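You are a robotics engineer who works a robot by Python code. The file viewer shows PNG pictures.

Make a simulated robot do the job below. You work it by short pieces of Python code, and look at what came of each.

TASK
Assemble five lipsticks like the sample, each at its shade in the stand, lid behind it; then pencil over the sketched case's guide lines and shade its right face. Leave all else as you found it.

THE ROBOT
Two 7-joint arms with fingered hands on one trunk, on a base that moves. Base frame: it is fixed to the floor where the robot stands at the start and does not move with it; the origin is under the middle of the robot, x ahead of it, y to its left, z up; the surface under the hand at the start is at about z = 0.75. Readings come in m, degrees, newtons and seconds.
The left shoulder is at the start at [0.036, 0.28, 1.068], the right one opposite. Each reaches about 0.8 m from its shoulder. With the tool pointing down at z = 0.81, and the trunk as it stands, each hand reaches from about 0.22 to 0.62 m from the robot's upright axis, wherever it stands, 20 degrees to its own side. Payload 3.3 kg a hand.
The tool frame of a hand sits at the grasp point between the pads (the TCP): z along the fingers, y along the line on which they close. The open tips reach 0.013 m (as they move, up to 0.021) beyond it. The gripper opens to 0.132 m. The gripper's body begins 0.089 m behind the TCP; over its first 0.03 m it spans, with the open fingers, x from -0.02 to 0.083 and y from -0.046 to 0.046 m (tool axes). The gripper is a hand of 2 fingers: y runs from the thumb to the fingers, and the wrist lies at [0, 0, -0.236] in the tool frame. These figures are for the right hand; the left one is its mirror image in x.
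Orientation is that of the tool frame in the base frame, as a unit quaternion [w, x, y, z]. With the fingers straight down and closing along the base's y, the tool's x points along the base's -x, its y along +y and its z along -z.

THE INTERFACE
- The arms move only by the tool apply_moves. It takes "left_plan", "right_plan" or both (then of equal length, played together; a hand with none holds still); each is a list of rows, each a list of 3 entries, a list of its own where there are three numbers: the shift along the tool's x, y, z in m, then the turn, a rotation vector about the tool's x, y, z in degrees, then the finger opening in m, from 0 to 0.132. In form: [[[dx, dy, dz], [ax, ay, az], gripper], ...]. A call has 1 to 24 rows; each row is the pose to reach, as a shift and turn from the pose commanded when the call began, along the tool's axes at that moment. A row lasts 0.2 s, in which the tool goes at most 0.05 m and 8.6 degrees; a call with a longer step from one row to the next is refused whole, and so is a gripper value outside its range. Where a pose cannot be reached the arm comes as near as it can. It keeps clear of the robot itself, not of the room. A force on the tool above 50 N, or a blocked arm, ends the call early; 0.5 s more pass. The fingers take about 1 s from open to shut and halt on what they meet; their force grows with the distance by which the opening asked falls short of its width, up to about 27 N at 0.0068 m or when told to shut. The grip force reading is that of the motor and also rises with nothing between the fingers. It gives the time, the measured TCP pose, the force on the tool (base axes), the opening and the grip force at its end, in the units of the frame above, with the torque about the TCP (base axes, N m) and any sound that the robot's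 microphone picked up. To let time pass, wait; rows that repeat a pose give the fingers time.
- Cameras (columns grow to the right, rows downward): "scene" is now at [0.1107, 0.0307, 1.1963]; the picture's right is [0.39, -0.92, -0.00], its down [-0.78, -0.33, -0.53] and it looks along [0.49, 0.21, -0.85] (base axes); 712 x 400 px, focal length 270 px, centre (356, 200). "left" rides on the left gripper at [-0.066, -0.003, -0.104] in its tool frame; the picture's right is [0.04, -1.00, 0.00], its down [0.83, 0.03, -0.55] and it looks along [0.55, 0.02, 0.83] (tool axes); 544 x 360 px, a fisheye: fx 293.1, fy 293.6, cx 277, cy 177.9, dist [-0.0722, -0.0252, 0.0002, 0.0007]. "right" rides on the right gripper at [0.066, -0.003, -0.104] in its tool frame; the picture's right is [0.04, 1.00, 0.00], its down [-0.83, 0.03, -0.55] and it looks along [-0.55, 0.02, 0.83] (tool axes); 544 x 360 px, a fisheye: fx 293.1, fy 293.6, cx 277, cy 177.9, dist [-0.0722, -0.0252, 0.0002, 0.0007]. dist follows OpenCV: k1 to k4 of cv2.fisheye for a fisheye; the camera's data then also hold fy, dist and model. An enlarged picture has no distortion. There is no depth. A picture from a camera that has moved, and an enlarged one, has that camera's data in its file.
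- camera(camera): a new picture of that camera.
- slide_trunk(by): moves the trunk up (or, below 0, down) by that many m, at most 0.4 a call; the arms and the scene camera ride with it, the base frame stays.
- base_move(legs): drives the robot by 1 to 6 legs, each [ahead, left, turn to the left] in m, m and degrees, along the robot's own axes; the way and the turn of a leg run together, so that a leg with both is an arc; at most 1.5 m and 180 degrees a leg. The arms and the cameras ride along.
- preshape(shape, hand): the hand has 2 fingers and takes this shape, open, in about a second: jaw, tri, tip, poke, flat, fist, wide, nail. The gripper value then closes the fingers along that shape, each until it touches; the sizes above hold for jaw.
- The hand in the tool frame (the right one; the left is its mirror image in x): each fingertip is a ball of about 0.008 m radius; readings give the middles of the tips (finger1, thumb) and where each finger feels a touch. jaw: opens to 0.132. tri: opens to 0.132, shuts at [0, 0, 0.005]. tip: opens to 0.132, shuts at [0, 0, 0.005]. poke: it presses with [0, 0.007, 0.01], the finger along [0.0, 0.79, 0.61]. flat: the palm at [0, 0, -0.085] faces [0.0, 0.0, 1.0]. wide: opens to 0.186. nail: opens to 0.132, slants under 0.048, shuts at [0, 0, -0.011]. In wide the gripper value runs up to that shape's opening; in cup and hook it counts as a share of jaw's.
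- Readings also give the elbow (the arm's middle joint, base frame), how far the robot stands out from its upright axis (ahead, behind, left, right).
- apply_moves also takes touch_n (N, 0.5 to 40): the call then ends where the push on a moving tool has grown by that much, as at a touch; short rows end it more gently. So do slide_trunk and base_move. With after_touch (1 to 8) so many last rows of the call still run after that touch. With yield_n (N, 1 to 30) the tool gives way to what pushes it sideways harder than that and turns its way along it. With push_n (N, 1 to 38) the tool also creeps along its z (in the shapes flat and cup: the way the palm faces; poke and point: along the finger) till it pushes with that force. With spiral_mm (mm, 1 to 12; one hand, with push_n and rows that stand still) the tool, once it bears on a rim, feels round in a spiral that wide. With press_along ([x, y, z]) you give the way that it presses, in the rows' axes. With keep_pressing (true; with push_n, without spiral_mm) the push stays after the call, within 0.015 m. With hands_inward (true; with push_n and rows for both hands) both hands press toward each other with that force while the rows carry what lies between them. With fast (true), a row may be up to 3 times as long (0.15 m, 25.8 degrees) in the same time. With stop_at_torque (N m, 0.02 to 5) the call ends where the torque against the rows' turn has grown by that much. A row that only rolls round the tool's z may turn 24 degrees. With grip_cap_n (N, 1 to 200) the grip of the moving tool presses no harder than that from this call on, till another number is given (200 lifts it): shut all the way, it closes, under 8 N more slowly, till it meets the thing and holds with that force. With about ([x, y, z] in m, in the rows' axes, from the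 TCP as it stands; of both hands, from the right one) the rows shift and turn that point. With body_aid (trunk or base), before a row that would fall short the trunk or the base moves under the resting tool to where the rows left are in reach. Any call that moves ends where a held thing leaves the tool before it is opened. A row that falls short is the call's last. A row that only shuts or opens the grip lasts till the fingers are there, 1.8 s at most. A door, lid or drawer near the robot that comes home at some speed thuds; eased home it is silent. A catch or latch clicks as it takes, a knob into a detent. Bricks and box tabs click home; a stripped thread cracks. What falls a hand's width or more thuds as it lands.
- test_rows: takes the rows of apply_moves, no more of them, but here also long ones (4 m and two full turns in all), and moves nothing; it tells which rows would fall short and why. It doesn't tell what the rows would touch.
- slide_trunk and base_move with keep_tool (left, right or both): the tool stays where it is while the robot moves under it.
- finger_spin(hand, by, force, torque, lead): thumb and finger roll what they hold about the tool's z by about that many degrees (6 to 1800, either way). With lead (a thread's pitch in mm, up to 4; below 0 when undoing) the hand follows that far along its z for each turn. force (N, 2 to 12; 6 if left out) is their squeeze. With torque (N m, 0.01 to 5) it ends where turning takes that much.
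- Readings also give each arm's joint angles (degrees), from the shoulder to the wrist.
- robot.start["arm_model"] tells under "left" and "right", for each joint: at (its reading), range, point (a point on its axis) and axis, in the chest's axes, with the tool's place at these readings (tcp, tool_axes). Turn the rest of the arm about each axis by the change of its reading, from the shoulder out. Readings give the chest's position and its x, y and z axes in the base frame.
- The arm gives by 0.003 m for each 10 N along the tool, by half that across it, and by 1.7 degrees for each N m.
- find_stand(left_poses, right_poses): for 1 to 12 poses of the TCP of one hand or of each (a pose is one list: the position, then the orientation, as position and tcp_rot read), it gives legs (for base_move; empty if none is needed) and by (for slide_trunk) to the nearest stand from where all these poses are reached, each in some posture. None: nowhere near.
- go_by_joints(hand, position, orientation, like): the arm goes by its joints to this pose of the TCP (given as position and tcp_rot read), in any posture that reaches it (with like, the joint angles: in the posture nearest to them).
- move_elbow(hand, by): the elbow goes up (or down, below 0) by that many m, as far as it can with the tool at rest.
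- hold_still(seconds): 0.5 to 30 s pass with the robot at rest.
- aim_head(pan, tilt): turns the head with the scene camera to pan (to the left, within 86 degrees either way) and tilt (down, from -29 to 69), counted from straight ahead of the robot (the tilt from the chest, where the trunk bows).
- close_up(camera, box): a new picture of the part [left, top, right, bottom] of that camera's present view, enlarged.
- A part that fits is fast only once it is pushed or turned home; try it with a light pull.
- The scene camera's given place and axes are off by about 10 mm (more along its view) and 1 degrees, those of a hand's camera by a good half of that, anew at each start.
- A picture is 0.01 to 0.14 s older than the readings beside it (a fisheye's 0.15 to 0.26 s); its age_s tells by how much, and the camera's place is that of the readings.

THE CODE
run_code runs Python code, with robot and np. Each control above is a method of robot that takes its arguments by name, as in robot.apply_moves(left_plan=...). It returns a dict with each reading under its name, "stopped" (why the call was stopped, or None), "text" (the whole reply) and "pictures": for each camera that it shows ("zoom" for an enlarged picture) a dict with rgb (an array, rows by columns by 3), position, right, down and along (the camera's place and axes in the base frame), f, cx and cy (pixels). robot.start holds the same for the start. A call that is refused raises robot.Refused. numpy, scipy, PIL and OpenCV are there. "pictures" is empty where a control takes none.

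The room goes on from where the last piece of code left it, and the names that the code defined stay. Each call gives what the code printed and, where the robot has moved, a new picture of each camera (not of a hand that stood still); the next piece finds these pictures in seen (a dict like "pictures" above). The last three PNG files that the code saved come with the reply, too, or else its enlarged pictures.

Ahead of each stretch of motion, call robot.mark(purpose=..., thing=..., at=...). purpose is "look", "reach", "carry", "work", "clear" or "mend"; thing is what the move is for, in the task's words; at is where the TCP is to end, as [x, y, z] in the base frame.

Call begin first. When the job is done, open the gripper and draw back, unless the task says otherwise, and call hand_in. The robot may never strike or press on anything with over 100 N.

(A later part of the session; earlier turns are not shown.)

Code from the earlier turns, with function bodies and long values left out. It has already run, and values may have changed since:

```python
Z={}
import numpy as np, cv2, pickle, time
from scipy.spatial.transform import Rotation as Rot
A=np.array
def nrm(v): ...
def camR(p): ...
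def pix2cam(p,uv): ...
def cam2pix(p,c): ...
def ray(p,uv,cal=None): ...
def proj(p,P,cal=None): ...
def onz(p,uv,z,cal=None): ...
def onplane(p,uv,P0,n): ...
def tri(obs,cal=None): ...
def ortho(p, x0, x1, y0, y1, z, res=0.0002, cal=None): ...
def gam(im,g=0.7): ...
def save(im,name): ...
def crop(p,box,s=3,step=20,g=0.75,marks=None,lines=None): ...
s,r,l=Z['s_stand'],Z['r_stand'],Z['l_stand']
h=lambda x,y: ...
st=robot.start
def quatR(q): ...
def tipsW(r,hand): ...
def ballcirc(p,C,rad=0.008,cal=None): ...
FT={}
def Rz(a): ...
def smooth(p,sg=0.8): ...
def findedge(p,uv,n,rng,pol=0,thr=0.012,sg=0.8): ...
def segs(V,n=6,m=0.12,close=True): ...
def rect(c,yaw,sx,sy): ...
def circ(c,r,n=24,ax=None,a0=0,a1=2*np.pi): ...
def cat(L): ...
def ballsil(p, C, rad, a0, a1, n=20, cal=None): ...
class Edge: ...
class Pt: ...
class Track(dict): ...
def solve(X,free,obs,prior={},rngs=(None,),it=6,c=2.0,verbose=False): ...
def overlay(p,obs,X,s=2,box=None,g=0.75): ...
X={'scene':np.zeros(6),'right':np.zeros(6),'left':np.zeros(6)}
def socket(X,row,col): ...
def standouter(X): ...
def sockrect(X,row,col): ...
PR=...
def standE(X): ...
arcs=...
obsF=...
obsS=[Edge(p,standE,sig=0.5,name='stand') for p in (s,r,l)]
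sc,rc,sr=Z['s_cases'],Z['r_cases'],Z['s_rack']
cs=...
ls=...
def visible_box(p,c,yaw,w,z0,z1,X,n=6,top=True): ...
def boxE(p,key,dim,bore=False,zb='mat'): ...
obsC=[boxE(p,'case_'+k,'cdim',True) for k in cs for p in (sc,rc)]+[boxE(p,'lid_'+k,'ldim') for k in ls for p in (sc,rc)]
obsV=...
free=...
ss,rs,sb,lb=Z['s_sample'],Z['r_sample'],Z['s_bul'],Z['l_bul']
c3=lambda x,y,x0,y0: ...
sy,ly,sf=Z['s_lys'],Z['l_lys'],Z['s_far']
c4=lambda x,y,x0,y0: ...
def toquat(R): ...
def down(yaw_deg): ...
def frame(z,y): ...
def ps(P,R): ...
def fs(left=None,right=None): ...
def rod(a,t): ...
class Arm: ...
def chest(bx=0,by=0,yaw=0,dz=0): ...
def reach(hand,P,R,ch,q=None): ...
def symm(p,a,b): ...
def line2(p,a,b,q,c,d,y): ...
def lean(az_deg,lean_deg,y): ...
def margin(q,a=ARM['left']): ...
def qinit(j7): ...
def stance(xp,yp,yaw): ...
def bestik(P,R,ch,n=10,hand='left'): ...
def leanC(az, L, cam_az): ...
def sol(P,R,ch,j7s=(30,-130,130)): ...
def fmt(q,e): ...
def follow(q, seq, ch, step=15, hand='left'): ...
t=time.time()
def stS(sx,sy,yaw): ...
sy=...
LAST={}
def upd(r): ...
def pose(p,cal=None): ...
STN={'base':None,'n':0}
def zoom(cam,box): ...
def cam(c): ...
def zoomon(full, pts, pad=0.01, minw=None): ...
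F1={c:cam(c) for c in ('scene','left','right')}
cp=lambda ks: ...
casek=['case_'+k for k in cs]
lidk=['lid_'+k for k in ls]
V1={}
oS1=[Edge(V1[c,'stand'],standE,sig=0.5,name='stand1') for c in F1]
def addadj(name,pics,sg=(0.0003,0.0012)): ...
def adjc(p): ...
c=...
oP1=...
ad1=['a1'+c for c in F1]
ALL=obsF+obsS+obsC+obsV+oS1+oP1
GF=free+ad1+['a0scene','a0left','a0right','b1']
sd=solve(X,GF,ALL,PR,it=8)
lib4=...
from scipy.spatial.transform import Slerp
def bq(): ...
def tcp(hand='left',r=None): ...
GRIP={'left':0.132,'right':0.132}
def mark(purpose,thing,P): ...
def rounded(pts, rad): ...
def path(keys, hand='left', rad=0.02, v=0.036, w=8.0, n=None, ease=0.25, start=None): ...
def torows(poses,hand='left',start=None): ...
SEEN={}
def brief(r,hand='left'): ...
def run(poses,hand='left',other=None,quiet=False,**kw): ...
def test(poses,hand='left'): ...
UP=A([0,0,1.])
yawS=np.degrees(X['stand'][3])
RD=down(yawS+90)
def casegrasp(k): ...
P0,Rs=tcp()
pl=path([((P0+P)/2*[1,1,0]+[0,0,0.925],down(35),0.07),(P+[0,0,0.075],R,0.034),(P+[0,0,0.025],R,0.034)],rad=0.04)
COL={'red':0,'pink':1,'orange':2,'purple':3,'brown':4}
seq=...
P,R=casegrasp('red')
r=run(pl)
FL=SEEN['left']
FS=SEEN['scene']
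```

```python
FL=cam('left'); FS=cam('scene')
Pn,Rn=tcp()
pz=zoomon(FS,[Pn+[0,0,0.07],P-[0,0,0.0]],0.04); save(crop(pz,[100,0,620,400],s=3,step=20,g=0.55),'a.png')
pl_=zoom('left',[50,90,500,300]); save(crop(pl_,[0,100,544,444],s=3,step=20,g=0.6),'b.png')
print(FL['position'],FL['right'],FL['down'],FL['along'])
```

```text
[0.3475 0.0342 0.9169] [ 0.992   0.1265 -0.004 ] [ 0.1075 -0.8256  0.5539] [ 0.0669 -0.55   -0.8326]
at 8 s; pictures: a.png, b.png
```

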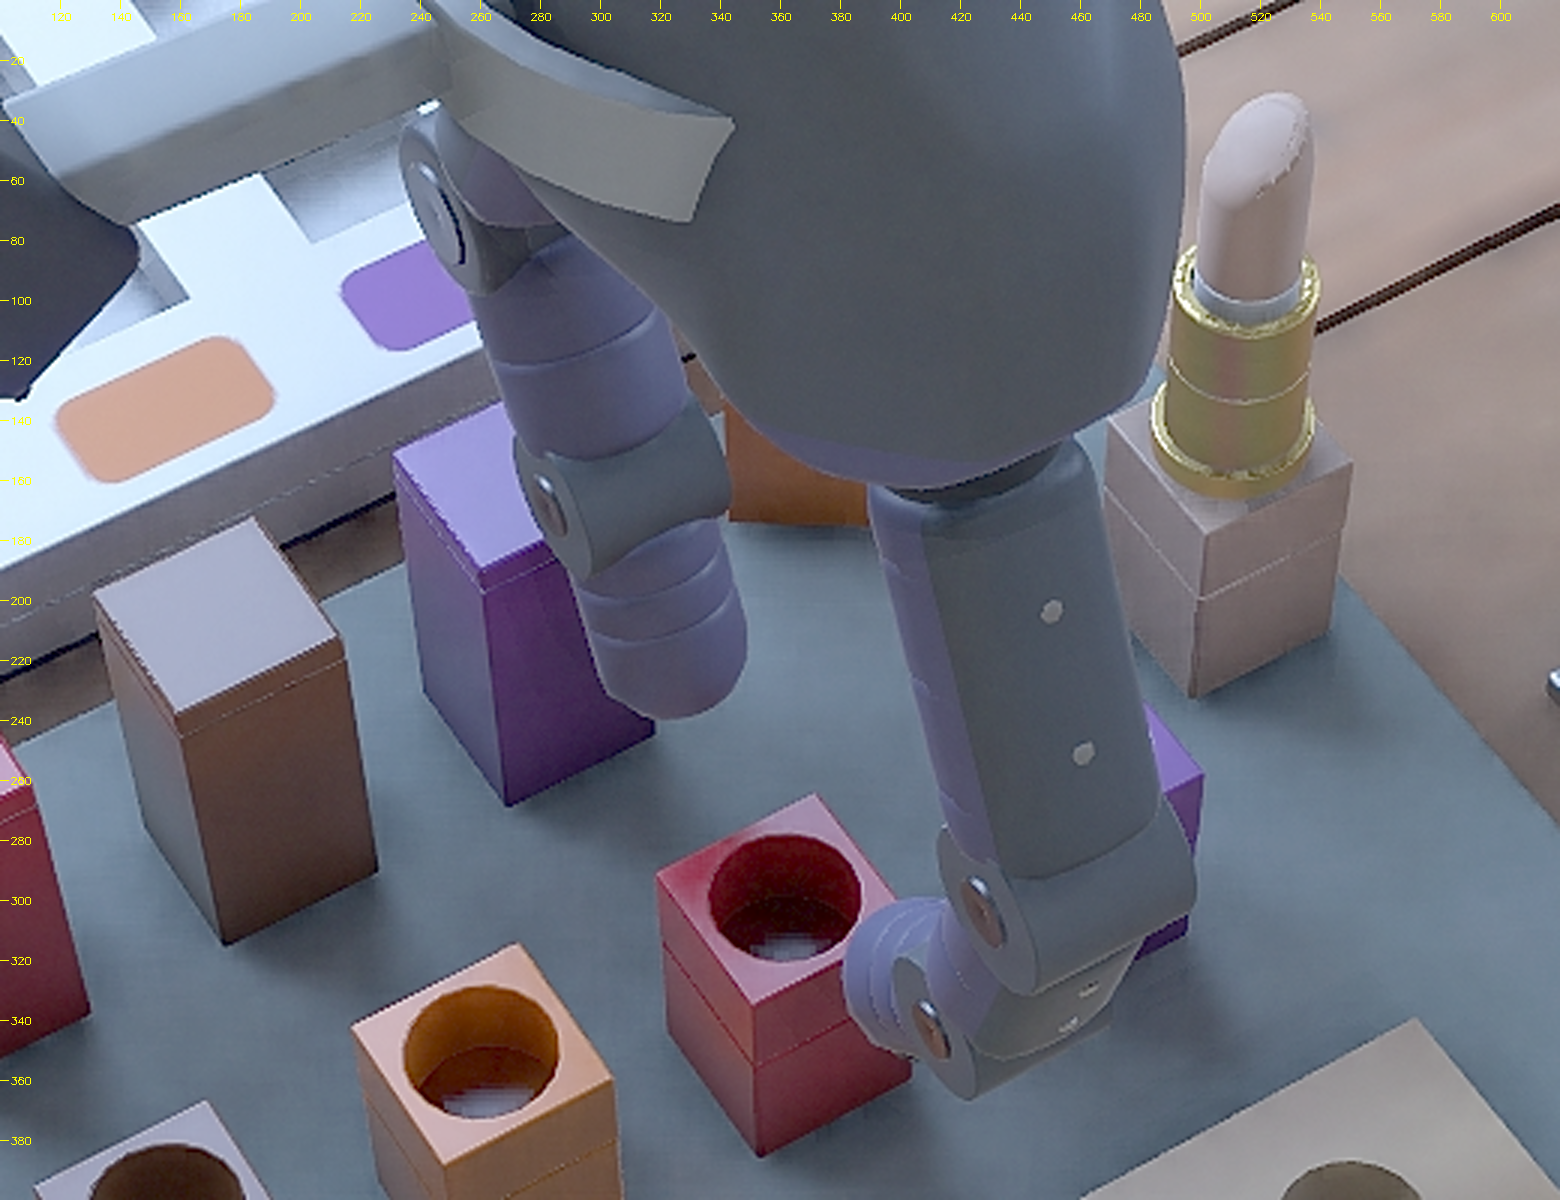

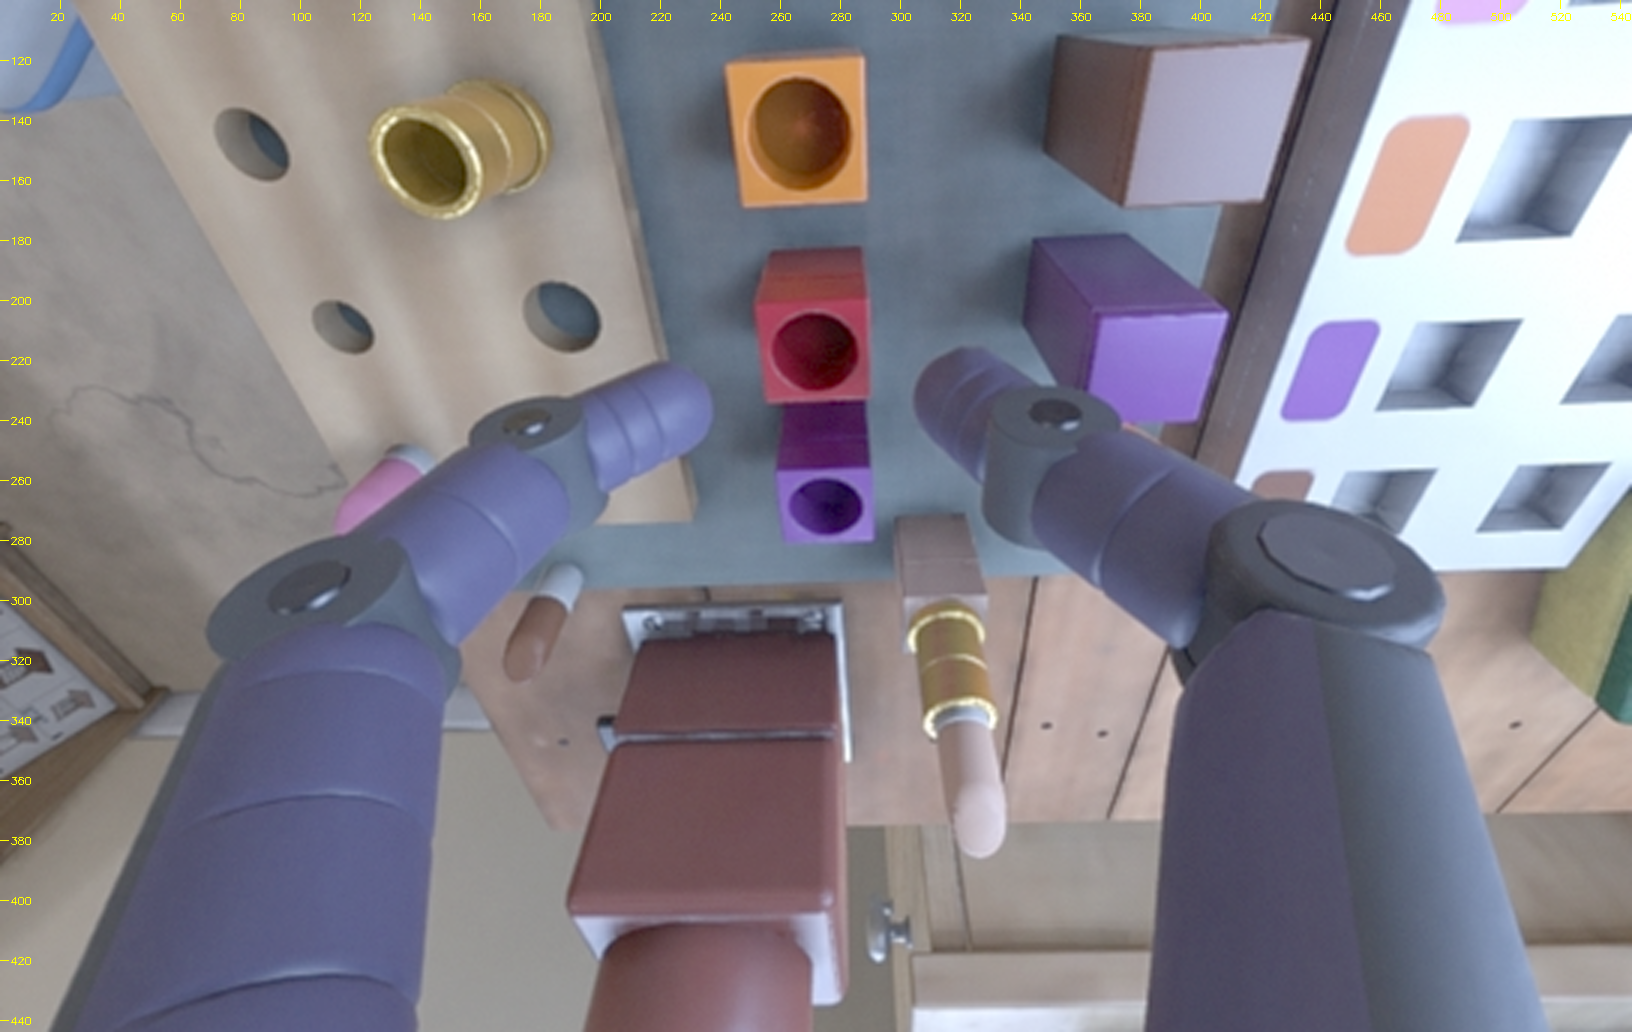

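```python
addadj('a2left',[FL,pl_]); addadj('a2scene',[FS,pz])
for nm,a,b in [('thumb PIP',(437,212),(1326,552)),('thumb DIP',(550,506),(1055,412)),('f PIP',(983,912),(309,586)),('f DIP',(931,1029),(527,423))]:
    Q,e=tri([(pz,c3(*a,100,0)),(pl_,c3(*b,0,100))]); print(nm,Rn.T@(Q-Pn),e)
def tipsM(hand='left'):
    P,R=tcp(hand); return P+A(LAST[hand+'_fingertips'])@R.T
tp=tipsM()
p2=zoomon(FL,np.vstack([tp,cp(['case_red','case_orange','case_purple'])]),0.018); p2s=zoomon(FL,standouter(X),0.0)
o2=[boxE(p,k,'cdim',True) for k in ['case_red','case_orange','case_purple'] for p in (p2,)]+[boxE(pz,k,'cdim',True) for k in ['case_red','case_orange']]+[boxE(p,k,'ldim') for k in ['lid_brown'] for p in (pz,pl_)]+[Edge(p2s,standE,sig=0.5,name='st2')]
o2f=[Edge(p2,lambda X,C=tp[0]:ballsil(p2,C,X['ftr'][0],-110,60,n=12,cal=X),sig=3,name='f'),Edge(p2,lambda X,C=tp[1]:ballsil(p2,C,X['ftr'][0],140,280,n=12,cal=X),sig=3,name='t')]
for o in o2+o2f: o.measure(X,5)
save(overlay(p2,o2+o2f,X),'a.png'); save(overlay(p2s,o2,X,s=1),'b.png'); save(overlay(pz,o2,X,s=1),'c.png')
```

```text
thumb PIP [-0.0083 -0.0541 -0.0405] [0.15, 0.15]
thumb DIP [-0.0079 -0.0352 -0.0118] [0.54, 0.54]
f PIP [-0.009   0.0503 -0.0425] [0.37, 0.37]
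f DIP [-0.0082  0.0407 -0.0099] [0.39, 0.39]
at 8 s; pictures: a.png, b.png, c.png
```

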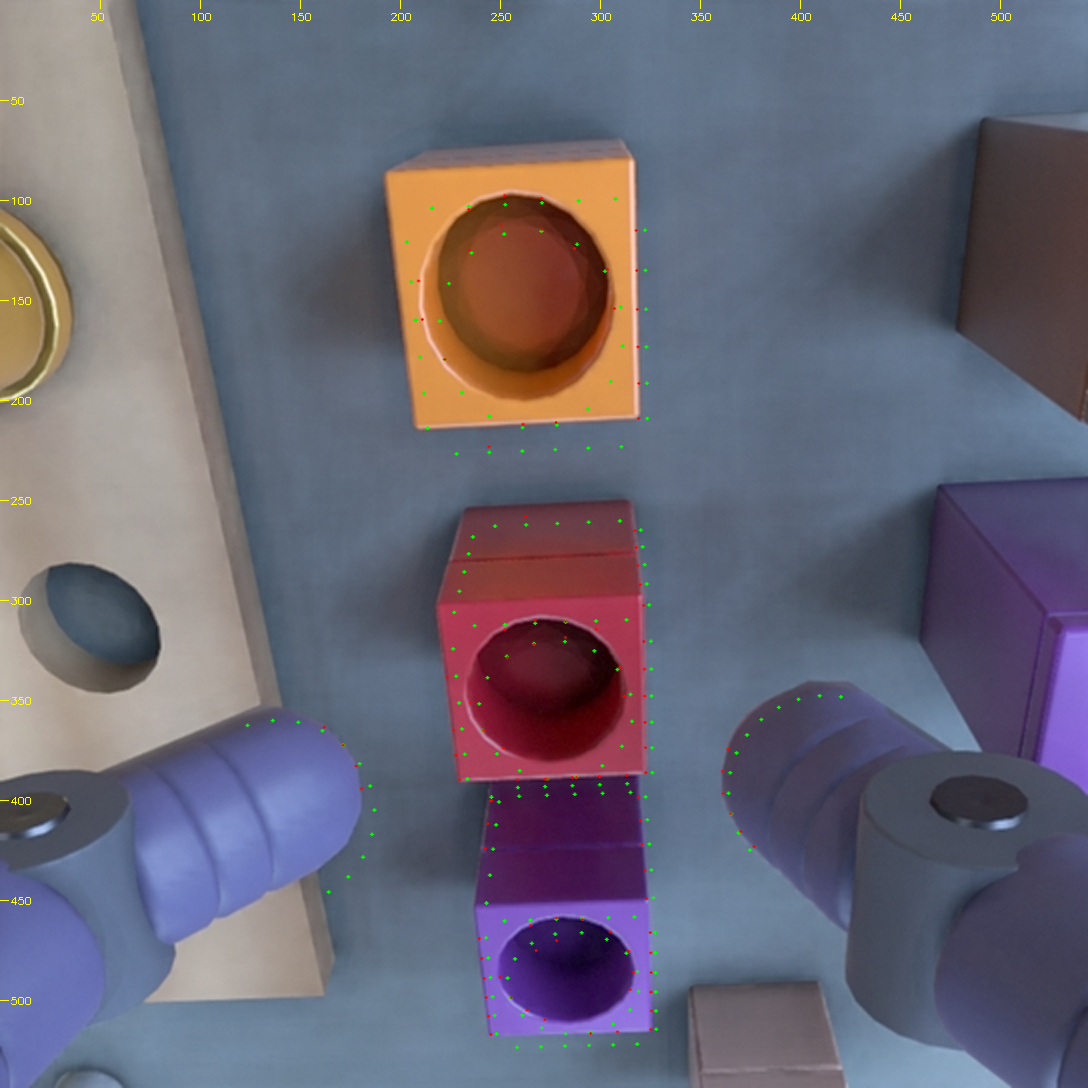

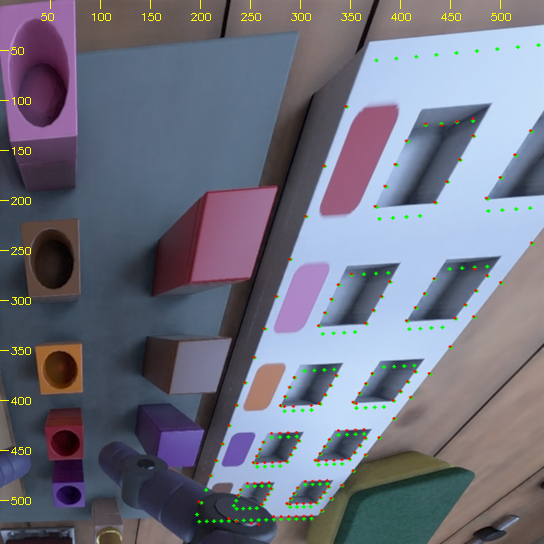

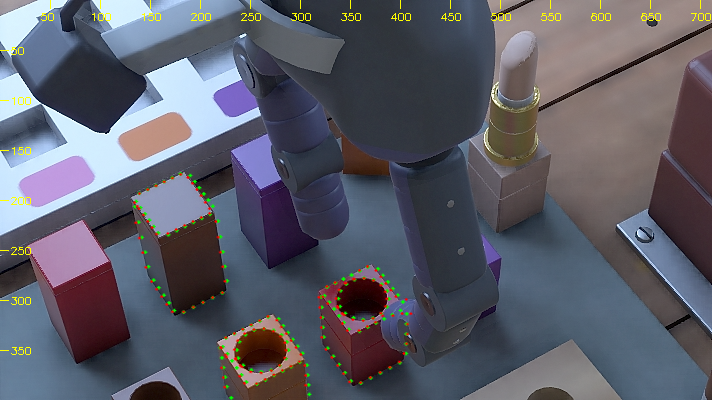

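```python
def relocal(adjs,obs,rngs=(14,9,5,3,1.5),sg=(0.01,0.02)):
    keep={k:PR[k] for k in adjs}
    for k in adjs: PR[k]=(0,A([sg[0]]*3+[sg[1]]*3))
    solve(X,adjs,obs,PR,rngs=rngs,it=4); PR.update(keep)
relocal(['a2left','a2scene'],o2)
print(X['a2left'],X['a2scene'])
for o in o2f: o.measure(X,8)
Xkeep={k:v.copy() for k,v in X.items()}
def globalfit(obs,fr,show=(),it=6):
    sd=solve(X,fr,obs,PR,it=2,c=1e2); sd=solve(X,fr,obs,PR,it=it)
    for k in show: print('%-10s'%k,(X[k]*1000).round(2),' sd',(sd[k]*1000).round(2))
    return sd
GF+=['a2left','a2scene']
for o in obsF: o.sig=6.0 if o.p['cam']=='scene' else 25.0
ALL=obsF+obsS+obsC+obsV+oS1+oP1+o2
sd=globalfit(ALL,GF,['scene','left','right','stand','ftr','mat','b1','case_red']+[k for k in GF if k[0]=='a'])
for o in obsF+o2: print(o.name,o.p['cam'],np.median(np.abs(o.res(X)*o.sig)).round(2),end='; ')
save(overlay(p2,o2+o2f,X),'a.png')
ims=[overlay(FT[k][0],obsF,X,s=1,box=[156,0,556,400] if k[0]=='scene' else None,g=0.6) for k in arcs]
save(np.vstack([np.hstack(ims[4:6]),np.hstack(ims[6:8])]),'b.png')
```

```text
[ 0.0008 -0.0025 -0.0011 -0.0012 -0.005  -0.0018] [-0.0008 -0.0004 -0.0008  0.0004 -0.0024 -0.002 ]
scene      [-7.53  1.18 -5.56 12.91 -7.44  9.29]  sd [0.67 0.43 0.62 0.81 1.19 1.58]
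left       [ 4.42  1.15 17.95  1.79 -5.12  1.52]  sd [0.24 0.39 0.58 0.82 1.2  1.55]
right      [-3.64 -3.79 13.55  5.72  1.94 -1.93]  sd [0.35 0.44 0.73 0.91 1.28 1.61]
stand      [513.56  16.74 768.91 173.45]  sd [0.37 0.24 0.65 1.65]
ftr        [8.4]  sd [0.32]
mat        [756.99]  sd [0.65]
b1         [1.01 0.02 2.07]  sd [0.45 0.36 0.75]
case_red   [357.48 -30.88 172.62]  sd [0.41 0.26 2.9 ]
a1scene    [-0.15 -0.36 -0.12  0.35 -0.24 -0.4 ]  sd [0.23 0.24 0.22 0.76 0.75 0.79]
a1left     [ 0.28  0.45  0.85  0.39 -1.3   0.21]  sd [0.26 0.27 0.2  0.82 0.82 0.75]
a1right    [-0.2   0.21  0.46  0.21  0.5  -0.04]  sd [0.25 0.25 0.23 0.88 0.87 0.93]
a0scene    [-0.12  0.52  0.15 -0.52  0.06  1.51]  sd [0.25 0.26 0.22 0.77 0.75 0.86]
a0left     [ 0.17 -0.3  -0.18  1.75 -0.14  0.61]  sd [0.26 0.24 0.25 0.83 0.93 0.88]
a0right    [ 0.26 -0.09 -0.5   0.03 -0.38  0.04]  sd [0.25 0.24 0.23 0.88 0.87 0.92]
a2left     [ 0.2  -0.22 -0.6  -0.66 -2.87 -0.9 ]  sd [0.27 0.28 0.2  0.82 0.81 0.76]
a2scene    [-0.12 -0.09 -0.03 -0.01 -0.22 -1.13]  sd [0.26 0.27 0.26 0.83 0.81 0.84]
('scene', 'left', 0) scene 1.49; ('scene', 'left', 1) scene 2.04; ('scene', 'right', 0) scene 2.41; ('scene', 'right', 1) scene 0.99; ('left', 'left', 0) left 8.24; ('left', 'left', 1) left 9.09; ('right', 'right', 0) right 4.49; ('right', 'right', 1) right 2.42; case_red left 0.29; case_orange left 0.47; case_purple left 0.28; case_red scene 0.19; case_orange scene 0.14; lid_brown scene 0.48; lid_brown left 0.58; st2 left 0.13;
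at 8 s; pictures: a.png, b.png
```

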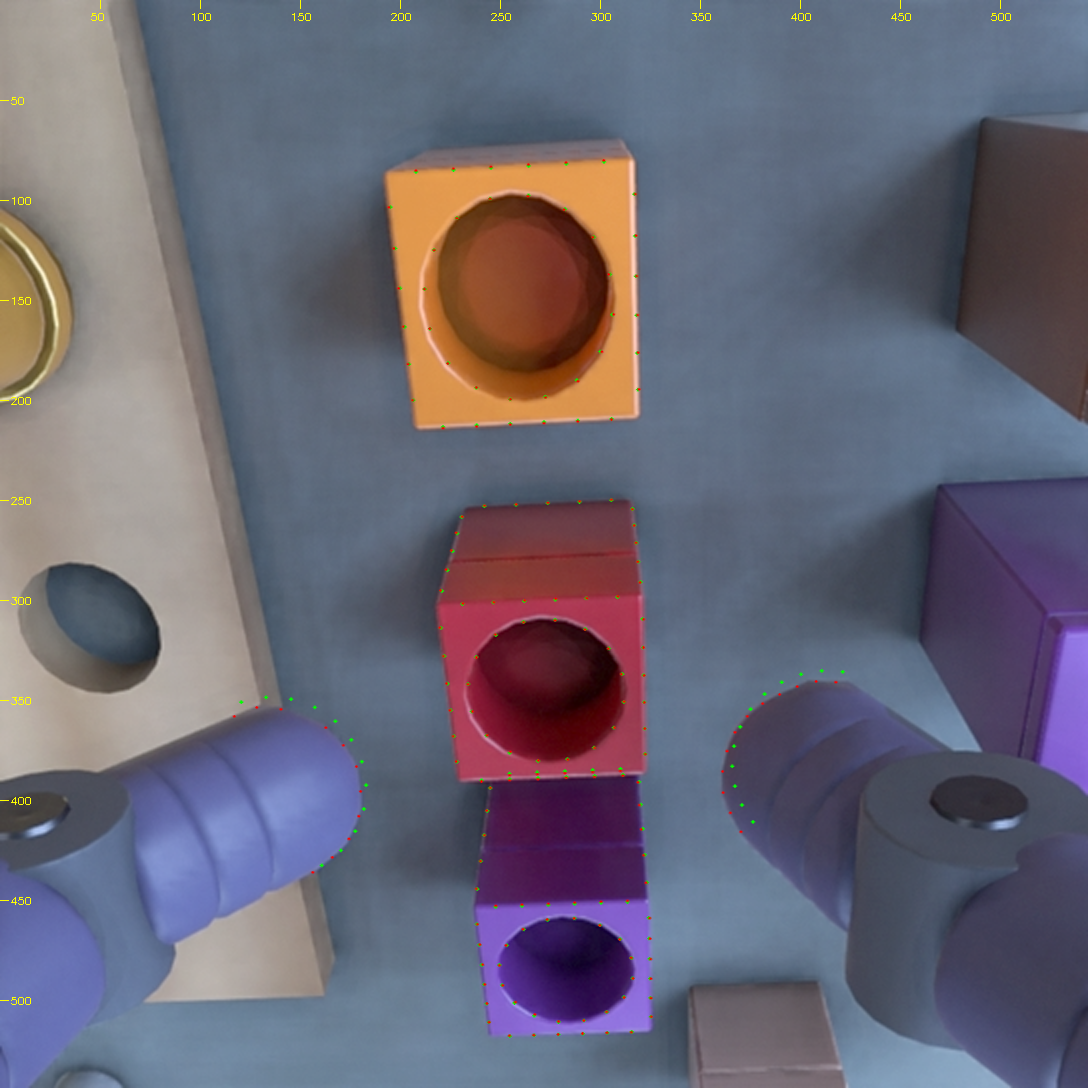

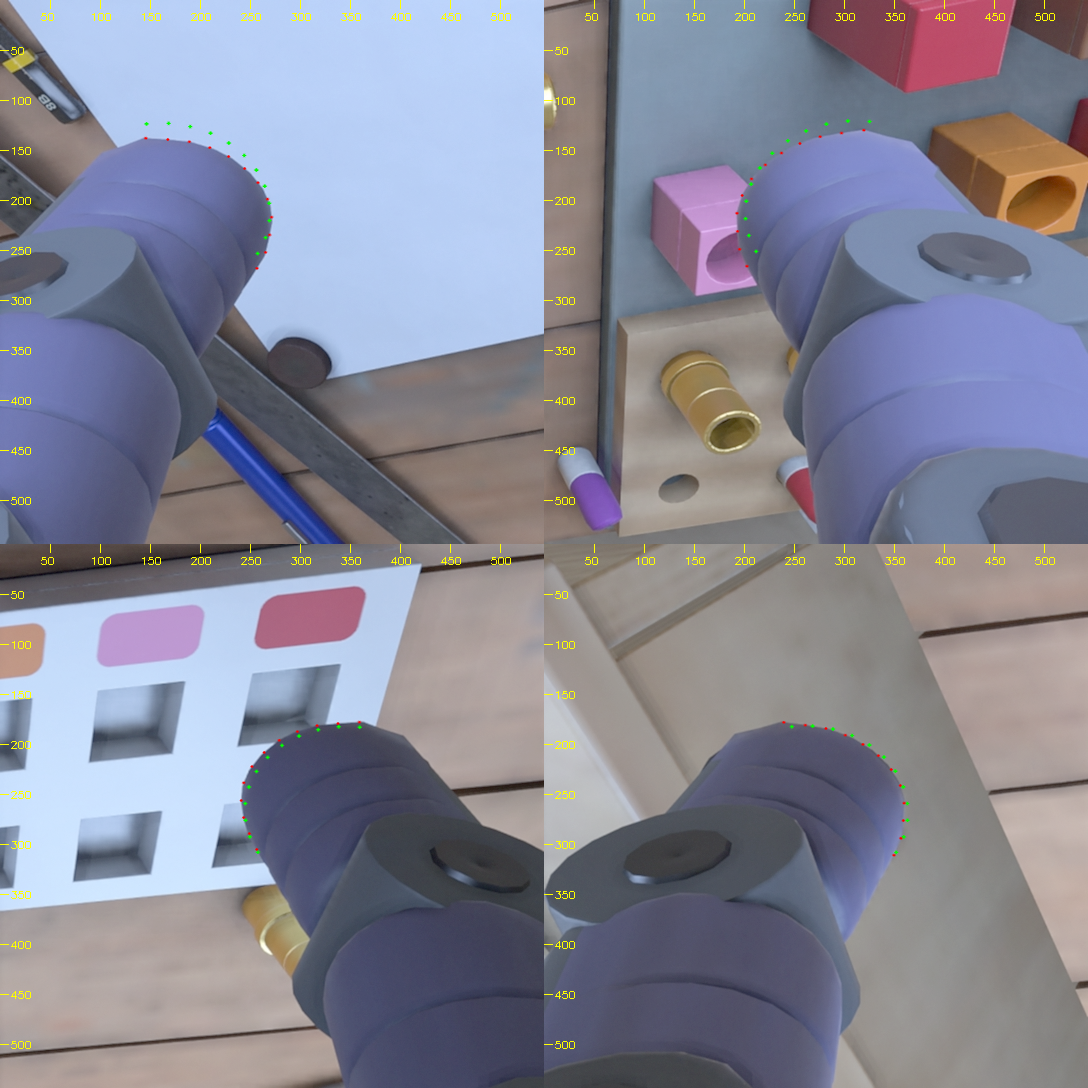

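```python
def rigid(p,P,X):
    # a point that rides on the hand of picture p, from the readings' frame to the map
    c=X[p['cam']]
    if '_R' not in p: p['_R']=camR(p)
    o=np.asarray(p['position'],float)+p['_R']@c[:3]; P=A(P,float)
    if 'adj' in p:
        a=X[p['adj']]; P=o+a[:3]+(P-o)@Rot.from_rotvec(a[3:]).as_matrix().T
    if 'base' in p:
        b=X[p['base']]; P=P@Rz(b[2]).T+[b[0],b[1],0]
    return P
def truetcp(p,r=None,hand='left'):
    r=r or LAST; P=A(r[hand+'_position']); R=quatR(r[hand+'_tcp_rot'])
    Q=rigid(p,np.vstack([P,P+R.T]),X); return Q[0],(Q[1:]-Q[0]).T
for k,(p,C) in FT.items(): p['adj']='a0'+k[0]
def tipsR(r,hand):
    t=A(r[hand+'_fingertips']).copy(); t[:,0]=0; t[:,2]=t[:,2].mean()
    return A(r[hand+'_position'])+t@quatR(r[hand+'_tcp_rot']).T
handpic={'left':Z['l_stand'],'right':Z['r_stand']}
obsF=[Edge(FT[k][0],lambda X,k=k,C=tipsR(st,k[1])[k[2]]:ballsil(FT[k][0],rigid(handpic[k[1]],C,X),X['ftr'][0],*arcs[k],n=12,cal=X),sig=3.0 if k[0]=='scene' else 8.0,name=str(k),thr=0.006) for k in arcs]
tr=tipsR(LAST,'left')
o2f=[Edge(p2,lambda X,C=tr[0]:ballsil(p2,rigid(p2,C,X),X['ftr'][0],-80,60,n=12,cal=X),sig=4,name='f'),Edge(p2,lambda X,C=tr[1]:ballsil(p2,rigid(p2,C,X),X['ftr'][0],140,260,n=12,cal=X),sig=4,name='t'),
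Edge(pz,lambda X,C=tr[1]:ballsil(pz,rigid(p2,C,X),X['ftr'][0],-10,170,n=12,cal=X),sig=2,name='ts',thr=0.004),Edge(pz,lambda X,C=tr[0]:ballsil(pz,rigid(p2,C,X),X['ftr'][0],130,250,n=12,cal=X),sig=2,name='fs',thr=0.004)]
for k in GF:
    if k[0]=='a': PR[k]=(0,A([0.0007]*3+[0.003]*3))
Xn={k:v.copy() for k,v in X.items()}
for o in obsF: o.measure(Xkeep,10)
for o in o2f: o.measure(X,9)
ALL=obsF+obsS+obsC+obsV+oS1+oP1+o2+o2f
sd=globalfit(ALL,GF)
for o in obsF+o2f: o.measure(X,7)
sd=globalfit(ALL,GF,['scene','left','right','stand','ftr','mat','b1','case_red']+[k for k in GF if k[0]=='a'])
for o in obsF+o2f: print(o.name,o.p['cam'],np.median(np.abs(o.res(X)*o.sig)).round(2),end='; ')
Pt_,Rt_=truetcp(p2); print('\ntrue',Pt_,Rt_[:,2],'read',tcp()[0],'case',X['case_red'],X['cdim'])
save(overlay(p2,o2+o2f,X),'a.png'); save(overlay(pz,o2f,X,s=3,box=[250,150,500,400]),'b.png')
```

```text
scene      [-8.09  1.35 -5.87 13.71 -6.34 11.31]  sd [0.77 0.6  0.62 1.81 1.97 2.21]
left       [ 5.61  1.31 17.08  1.37 -6.35  3.49]  sd [0.22 0.25 0.27 1.69 1.54 1.84]
right      [-3.26 -3.99 13.25  5.01  1.39 -0.88]  sd [0.34 0.29 0.35 2.04 2.07 1.55]
stand      [513.32  16.24 769.25 171.9 ]  sd [0.52 0.53 0.41 1.85]
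ftr        [8.33]  sd [0.1]
mat        [757.27]  sd [0.41]
b1         [ 0.17 -0.51  3.05]  sd [0.64 0.76 1.69]
case_red   [357.04 -31.13 170.65]  sd [0.54 0.5  3.02]
a1scene    [ 0.12 -0.42 -0.11  0.69 -0.31 -0.72]  sd [0.5  0.52 0.45 1.78 1.78 1.85]
a1left     [ 1.14  1.15  0.63 -0.42 -2.32 -0.04]  sd [0.46 0.51 0.36 1.57 1.66 1.64]
a1right    [-0.54  0.13  0.74  0.37  0.67 -1.56]  sd [0.48 0.48 0.39 1.93 1.84 1.91]
a0scene    [-0.35  0.45  0.21 -1.22 -0.    2.09]  sd [0.55 0.58 0.45 1.79 1.78 2.06]
a0left     [ 0.43  0.29 -0.01  3.11  0.82  1.13]  sd [0.56 0.52 0.4  1.5  1.84 1.87]
a0right    [-0.08 -0.73 -0.23 -0.08 -0.12 -0.45]  sd [0.55 0.49 0.37 1.71 2.03 1.93]
a2left     [-0.54 -0.76 -1.13 -0.27 -3.64 -1.23]  sd [0.46 0.45 0.37 1.68 1.53 1.65]
a2scene    [-0.17 -0.1  -0.09  0.32 -0.92 -1.51]  sd [0.54 0.56 0.52 1.89 1.9  1.88]
('scene', 'left', 0) scene 0.91; ('scene', 'left', 1) scene 0.77; ('scene', 'right', 0) scene 0.62; ('scene', 'right', 1) scene 0.31; ('left', 'left', 0) left 5.77; ('left', 'left', 1) left 6.69; ('right', 'right', 0) right 1.28; ('right', 'right', 1) right 1.47; f left 1.32; t left 0.91; ts scene 1.1; fs scene 1.12; 
true [ 0.3566 -0.0322  0.8107] [ 0.0039 -0.0031 -1.    ] read [ 0.3569 -0.0314  0.8118] case [ 0.357  -0.0311  0.1707] [0.0206 0.789  0.0083]
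at 8 s; pictures: a.png, b.png
```

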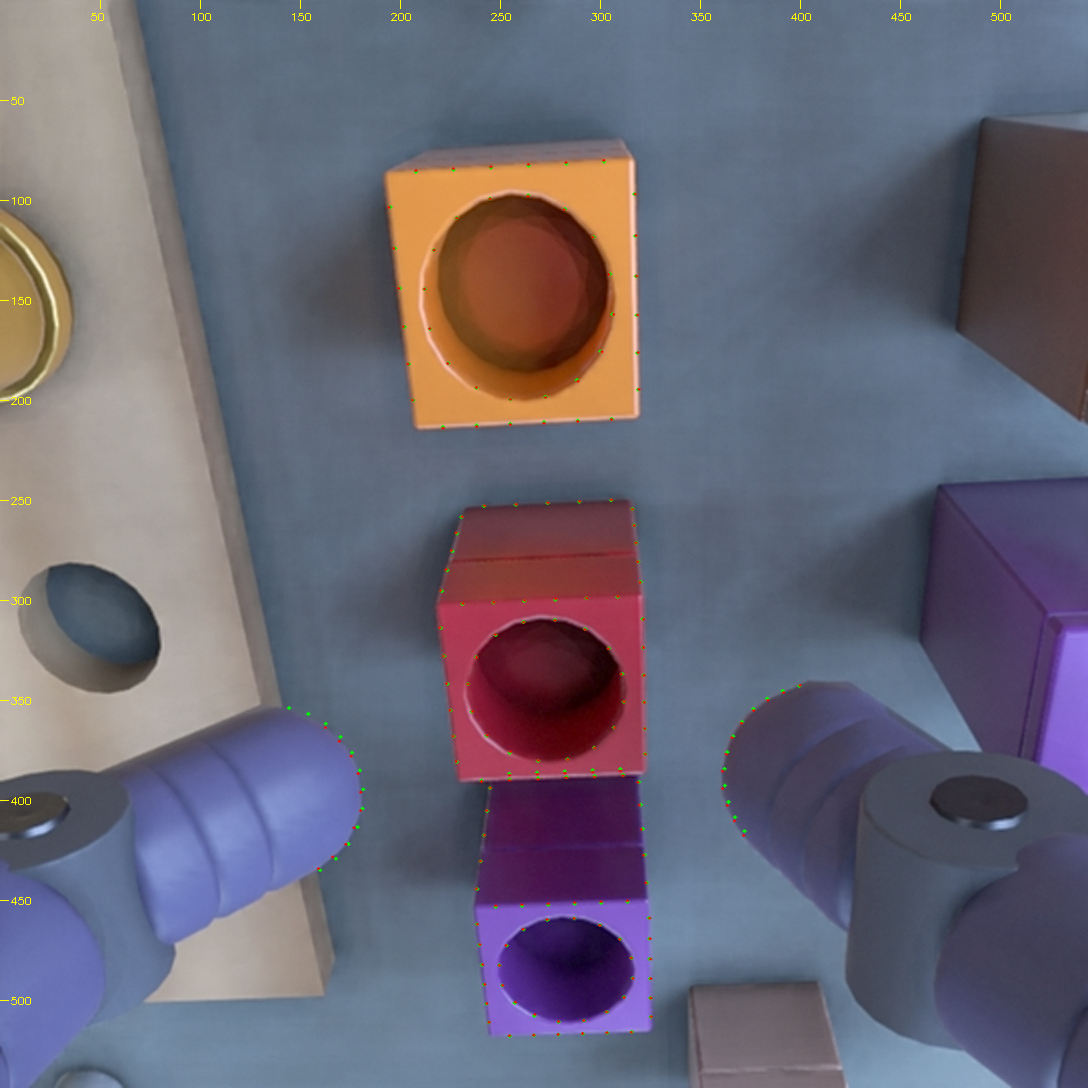

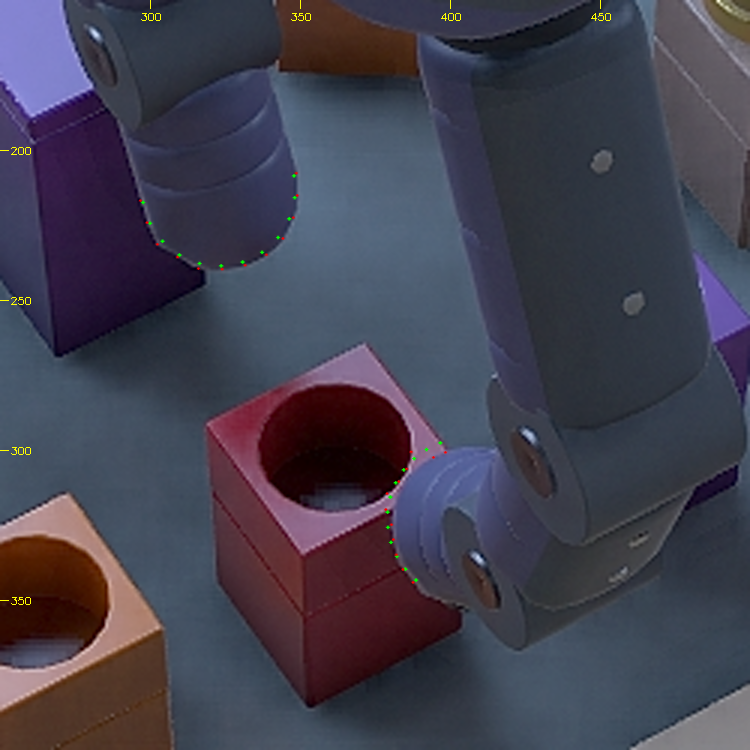

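```python
lib5 = r'''
OBJ={}
def newobj(name,typ,P,R=np.eye(3)):
    OBJ[name]=dict(typ=typ,R=A(R,float)); X['o_'+name]=np.r_[A(P,float),0,0,0]; rest(name)
def rest(name,sxy=0.01,sz=0.0002,st=0.002,syaw=0.2):
    PR['o_'+name]=(X['o_'+name].copy(),A([sxy,sxy,sz,st,st,syaw]))
def loose(name,sp=0.003,sr=0.05): PR['o_'+name]=(X['o_'+name].copy(),A([sp]*3+[sr]*3))
def opose(name,Xx=None):
    v=(Xx if Xx is not None else X)['o_'+name]; return v[:3].copy(),Rot.from_rotvec(v[3:]).as_matrix()@OBJ[name]['R']
def setpose(name,P,R): OBJ[name]['R']=A(R,float); X['o_'+name]=np.r_[A(P,float),0,0,0]
def oyaw(name): R=opose(name)[1]; return np.degrees(np.arctan2(R[1,0],R[0,0]))
def boxedges(w,hh,n=6):
    T=rect([0,0,hh],0,w,w); B=rect([0,0,0],0,w,w)
    return [segs(T,n),segs(B,n)]+[segs([B[i],T[i]],n+2,close=False) for i in range(4)]
def cylsil(r,z0,z1,oc,n=6):
    d=np.hypot(oc[0],oc[1]); a=np.arctan2(oc[1],oc[0]); b=np.arccos(min(1,r/d))
    return [segs([[r*np.cos(a+s*b),r*np.sin(a+s*b),z0],[r*np.cos(a+s*b),r*np.sin(a+s*b),z1]],n,0.1,close=False) for s in (1,-1)]
def localedges(typ,oc,Xx):
    if typ=='case':
        d=Xx['d_case']; return cat(boxedges(d[0],d[1])+[circ([0,0,d[1]],d[2],16)])
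    if typ=='lid':
        d=Xx['d_lid']; return cat(boxedges(d[0],d[1]))
    if typ=='sleeve':
        r,L,rc,c0,c1,ri,r0,bv=Xx['d_sleeve']
        return cat(cylsil(r,c1+0.001,L-0.001,oc,8)+cylsil(r0,0.001,c0-0.0005,oc,6)+cylsil(rc,c0+0.0005,c1-0.0005,oc,2)+[circ([0,0,L-bv],r-0.0001,24),circ([0,0,L-0.0003],ri,24),circ([0,0,bv],r0-0.0001,24),circ([0,0,c0+0.0002],rc,24)])
    if typ=='bullet':
        r,hc,rw,hw=Xx['d_bullet'][:4]
        return cat(cylsil(r,0.0008,hc,oc,6)+cylsil(rw,hc+0.001,hw,oc,8)+[circ([0,0,0.0004],r-0.0001,24),circ([0,0,hc],r-0.0001,24)])
    if typ=='stand':
        d=Xx['sdim']; L=[segs(rect([(r-0.5)*d[0],(2-c)*d[1],0],0,d[2],d[2]),4,0.15) for r in (0,1) for c in range(5)]
        return cat(L+[segs(A([[d[3],d[5],0],[-d[4],d[5],0],[-d[4],-d[5],0],[d[3],-d[5],0]]),16,0.04)])
    if typ=='rack':
        d=Xx['d_rack']; L=[circ([r*d[0],(2-c)*d[1],0],d[2+r],14) for r in (0,1) for c in range(5)]
        return cat(L+[segs(A([[d[4],d[6],0],[d[5],d[6],0],[d[5],-d[6],0],[d[4],-d[6],0]]),14,0.04)])
    if typ=='mat':
        d=Xx['d_mat']; return segs(rect([0,0,0],0,d[0],d[1]),16,0.04)
def sdbox(q,c,hs):
    d=np.abs(q-c)-hs; return np.linalg.norm(np.maximum(d,0),axis=-1)+np.minimum(d.max(-1),0)
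def sdcyl(q,r,z0,z1):
    d=np.stack([np.hypot(q[...,0],q[...,1])-r,np.abs(q[...,2]-(z0+z1)/2)-(z1-z0)/2],-1); return np.linalg.norm(np.maximum(d,0),axis=-1)+np.minimum(d.max(-1),0)
def sdcap(q,a,b,r):
    ab=b-a; t=np.clip(((q-a)@ab)/(ab@ab),0,1); return np.linalg.norm(q-a-t[...,None]*ab,axis=-1)-r
def sdobj(name,Q):
    P,R=opose(name); q=(Q-P)@R; t=OBJ[name]['typ']
    if t in('case','lid'):
        d=X['d_'+t]; return sdbox(q,A([0,0,d[1]/2]),A([d[0]/2,d[0]/2,d[1]/2]))
    if t=='sleeve':
        d=X['d_sleeve']; return np.minimum(sdcyl(q,d[0],0,d[1]),sdcyl(q,d[2],d[3],d[4]))
    if t=='bullet': return sdcyl(q,X['d_bullet'][0],0,0.035)
    if t=='stand':
        d=X['sdim']; return sdbox(q,A([(d[3]-d[4])/2,0,-0.01]),A([(d[3]+d[4])/2,d[5],0.01]))
    if t=='rack':
        d=X['d_rack']; return sdbox(q,A([(d[4]+d[5])/2,0,-0.0045]),A([(d[4]-d[5])/2,d[6],0.0045]))
    if t=='mat':
        d=X['d_mat']; return sdbox(q,A([0,0,-0.0035]),A([d[0]/2,d[1]/2,0.0035]))
def fingers(w):
    # joints of the two fingers in the left tool frame at opening w (near-shut openings)
    y=w/2+0.0078; dy=y-0.0254
    return [[A([0,y-0.0005,0.0045]),A([0,0.0407+dy,-0.010]),A([0,0.0503+dy*0.8,-0.0425]),A([0,0.032,-0.092])],[A([0,-y-0.0005,0.0045]),A([0,-0.0352-dy,-0.0118]),A([0,-0.0541-dy*0.8,-0.0405]),A([0,-0.032,-0.092])]]
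def sdhand(Q,hp,body=True):
    P,R,w=hp; q=(Q-P)@R; d=np.full(q.shape[:-1],1.0)
    for F in fingers(w):
        for a,b,r in zip(F[:-1],F[1:],(0.0087,0.0095,0.011)): d=np.minimum(d,sdcap(q,a,b,r))
        d=np.minimum(d,np.linalg.norm(q-F[1],axis=-1)-0.011); d=np.minimum(d,np.linalg.norm(q-F[2],axis=-1)-0.014)
    if body:
        d=np.minimum(d,sdbox(q,A([0,0,-0.115]),A([0.022,0.046,0.028]))); d=np.minimum(d,sdcap(q,A([0,0,-0.15]),A([0,0,-0.27]),0.045)); d=np.minimum(d,sdbox(q,A([-0.05,0,-0.11]),A([0.035,0.018,0.02])))
    return d
TS=np.r_[np.arange(0.0008,0.012,0.0008),np.arange(0.012,0.09,0.002),np.arange(0.09,0.36,0.005)]
def visible(p,P,own=None,hp=None,mg=0.0006):
    o,_=pose(p); d=o-P; D=np.linalg.norm(d,axis=1); d=d/D[:,None]
    Q=P[:,None]+TS[None,:,None]*d[:,None]; inr=TS[None]<D[:,None]-0.03; ok=P[:,2]>0.745
    for n in OBJ:
        s=sdobj(n,Q)
        if n==own: ok&=~((s<-0.00025)&inr).any(1)
        else: ok&=~((s<np.where(TS>0.004,mg,-0.0003)[None])&inr).any(1)
    if hp is not None: ok&=~((sdhand(Q,hp,p['cam']=='scene')<0.001)&inr).any(1)
    return ok
class OE(Edge):
    def __init__(s,p,name,sig=None,sel=None):
        s.obj=name; s.sel=sel; typ=OBJ[name]['typ']; s.typ=typ
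        Edge.__init__(s,p,s.edges,sig=sig or {'sleeve':0.9,'bullet':0.8}.get(typ,0.6),thr=0.006,name=name); s.prep()
    def prep(s):
        P,R=opose(s.obj); s.oc=R.T@(pose(s.p)[0]-P); s.vis=slice(None); s.key='o_'+s.obj
        W,_=s.edges(X); s.vis=visible(s.p,W,s.obj,s.p.get('hp'))
        if s.sel is not None: s.vis&=s.sel(localedges(s.typ,s.oc,X)[0])
        uv=proj(s.p,W); H,Wd=s.p['rgb'].shape[:2]; s.vis&=(uv[:,0]>0)&(uv[:,0]<Wd)&(uv[:,1]>0)&(uv[:,1]<H)&((W-pose(s.p)[0])@pose(s.p)[1][:,2]>0.02)
        s.cache=None
    def edges(s,Xx):
        if FREEDIM[0] or getattr(s,'cache',None) is None or isinstance(s.vis,slice):
            L,T=localedges(s.typ,s.oc,Xx); L,T=L[s.vis],T[s.vis]
            if not isinstance(s.vis,slice): s.cache=(L,T)
        else: L,T=s.cache
        P,R=opose(s.obj,Xx); return P+L@R.T,T@R.T
    def measure(s,Xx,rng):
        if s.vis.sum()==0: s.ok=np.zeros(0,bool); s.obs=np.zeros((0,2)); s.n=np.zeros((0,2)); return
        Edge.measure(s,Xx,rng)
    def res(s,Xx):
        if not s.ok.any(): return np.zeros(0)
        return Edge.res(s,Xx)
FREEDIM=[False]
def oes(pics,names): 
    L=[OE(p,n) for p in pics for n in names]; return [o for o in L if o.vis.sum()>=4]
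def socket(X_,row,col):
    P,R=opose('stand'); d=X['sdim']; return P+R@A([(row-0.5)*d[0],(2-col)*d[1],0])
'''
open('lib5.py','w').write(lib5)
Xs=X['stand'].copy()
exec(lib5)
zm=X['mat'][0]; ZT=Xs[2]-0.0195
X['d_case']=A([X['cdim'][0],X['cdim'][1]-zm,X['cdim'][2]]); X['d_lid']=A([X['ldim'][0],X['ldim'][1]-zm])
X['d_sleeve']=A([0.008,0.0385,0.0092,0.0115,0.0153,0.0064,0.008,0.0006]); X['d_bullet']=A([0.0061,0.013,0.0058,0.027])
X['d_rack']=A([0.0485,0.038,0.0068,0.0086,0.068,-0.019,0.095]); X['d_mat']=A([0.22,0.24])
newobj('stand','stand',Xs[:3],Rz(Xs[3]))
for k in cs: newobj('case_'+k,'case',[*X['case_'+k][:2],zm],Rz(X['case_'+k][2]))
for k in ls: newobj('lid_'+k,'lid',[*X['lid_'+k][:2],zm],Rz(X['lid_'+k][2]))
for i in range(3): newobj('slv%d'%i,'sleeve',[*X['slv%d'%i],zm])
newobj('slvfar','sleeve',[*tri([(sf,c3(456,776,150,0)),(l,h(182,639))])[0][:2],ZT])
a=tri([(sy,c4(372,408,200,100)),(ly,h(287,602))])[0]; b=tri([(sy,c4(838,474,200,100)),(ly,h(688,532))])[0]
newobj('slvly','sleeve',b,frame(a-b,[1,0,0])); loose('slvly')
hs=onz(sr,[h(358,541),h(641,604),h(931,666),h(1228,731)],zm+0.009); print(hs)
newobj('rack','rack',hs[2],Rz(0.17))
newobj('bul_red','bullet',[*hs[1][:2],zm]); newobj('bul_pink','bullet',[*(2*hs[3]-hs[2])[:2],zm]); newobj('bul_purple','bullet',onz(sr,h(156,497),ZT))
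newobj('bul_brown','bullet',onz(sb,c3(770,324,150,50),zm)); newobj('bul_orange','bullet',onz(sb,c3(812,811,150,50),zm))
c=(tri([(ss,c3(517,747,200,0)),(rs,h(369,428))])[0]+tri([(ss,c3(278,520,200,0)),(rs,h(642,644))])[0])/2
newobj('case_s','case',[c[0],c[1],zm],Rz(0.17)); newobj('slv_s','sleeve',[c[0],c[1],zm+0.0317-0.0115]); newobj('bul_s','bullet',[c[0],c[1],zm+0.0317-0.0115+0.0385-0.011])
for n in('slv_s','bul_s'): rest(n,sz=0.003)
rest('rack',sz=0.002); rest('slvfar',sz=0.002); rest('bul_purple',sz=0.002)
tc=onz(sf,[c3(521,170,150,0),c3(841,168,150,0),c3(857,261,150,0),c3(531,265,150,0)],ZT+0.0205)
o_=(tc[0]+tc[3])/2; u=nrm(tc[1]+tc[2]-tc[0]-tc[3]); newobj('lid_pink','lid',[o_[0],o_[1],ZT+0.0103],frame(u,UP)); rest('lid_pink',sz=0.001)
Vb=[zoomon(FS,[opose('bul_purple')[0],opose('bul_red')[0]],0.03),zoomon(FS,[opose('bul_orange')[0],opose('bul_brown')[0],opose('bul_pink')[0]],0.03),zoomon(FS,[opose('lid_pink')[0],opose('slvfar')[0]],0.03),zoomon(FS,[opose('slvly')[0]],0.04)]
hp2=(*truetcp(p2),0.035)
for p in Vb+[pz,p2,p2s,pl_]: p['hp']=hp2
picsM=[sr,rc,ss,rs,sb,lb,sy,ly,sf,l,V1['scene','parts'],V1['left','parts'],V1['scene','stand'],pl_]+Vb
nm=['slv0','slv1','slv2','slvfar','slvly','rack','bul_red','bul_pink','bul_purple','bul_brown','bul_orange','case_s','slv_s','bul_s','lid_pink']
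oM=oes(picsM,nm); print(len(oM))
PR['d_sleeve']=(X['d_sleeve'].copy(),0.001); PR['d_bullet']=(X['d_bullet'].copy(),A([.001,.002,.001,1e-5])); PR['d_rack']=(X['d_rack'].copy(),0.003)
FREEDIM[0]=True
t=time.time(); solve(X,['o_'+n for n in nm]+['d_rack'],oM,PR,rngs=(6,4),it=3); 
for o in oM: o.prep()
sd=solve(X,['o_'+n for n in nm]+['d_sleeve','d_bullet','d_rack'],oM,PR,rngs=(3,2,2),it=3); print(time.time()-t)
FREEDIM[0]=False
for k in sd: print(k,(X[k]*1000).round(2))
save(np.vstack([overlay(sb,oM,X,s=2,g=0.6),overlay(sr,oM,X,s=2,g=0.6)]),'a.png'); save(np.vstack([overlay(ss,oM,X,s=2,g=0.6),overlay(sy,oM,X,s=2,g=0.6)]),'b.png'); save(np.vstack([overlay(Vb[2],oM,X,s=2,g=0.6),overlay(Vb[1],oM,X,s=2,g=0.6)]),'c.png')
```

```text
Traceback (most recent call last):
  File "code35", line 119, in <module>
    a=tri([(sy,c4(372,408,200,100)),(ly,h(287,602))])[0]; b=tri([(sy,c4(838,474,200,100)),(ly,h(688,532))])[0]
      ~~~^^^^^^^^^^^^^^^^^^^^^^^^^^^^^^^^^^^^^^^^^^^^
  File "code27", line 4, in pose
    if '_R' not in p: p['_R']=camR(p)
       ^^^^^^^^^^^^^
TypeError: argument of type 'float' is not iterable
at 8 s; pictures: none, as the robot has not moved
```

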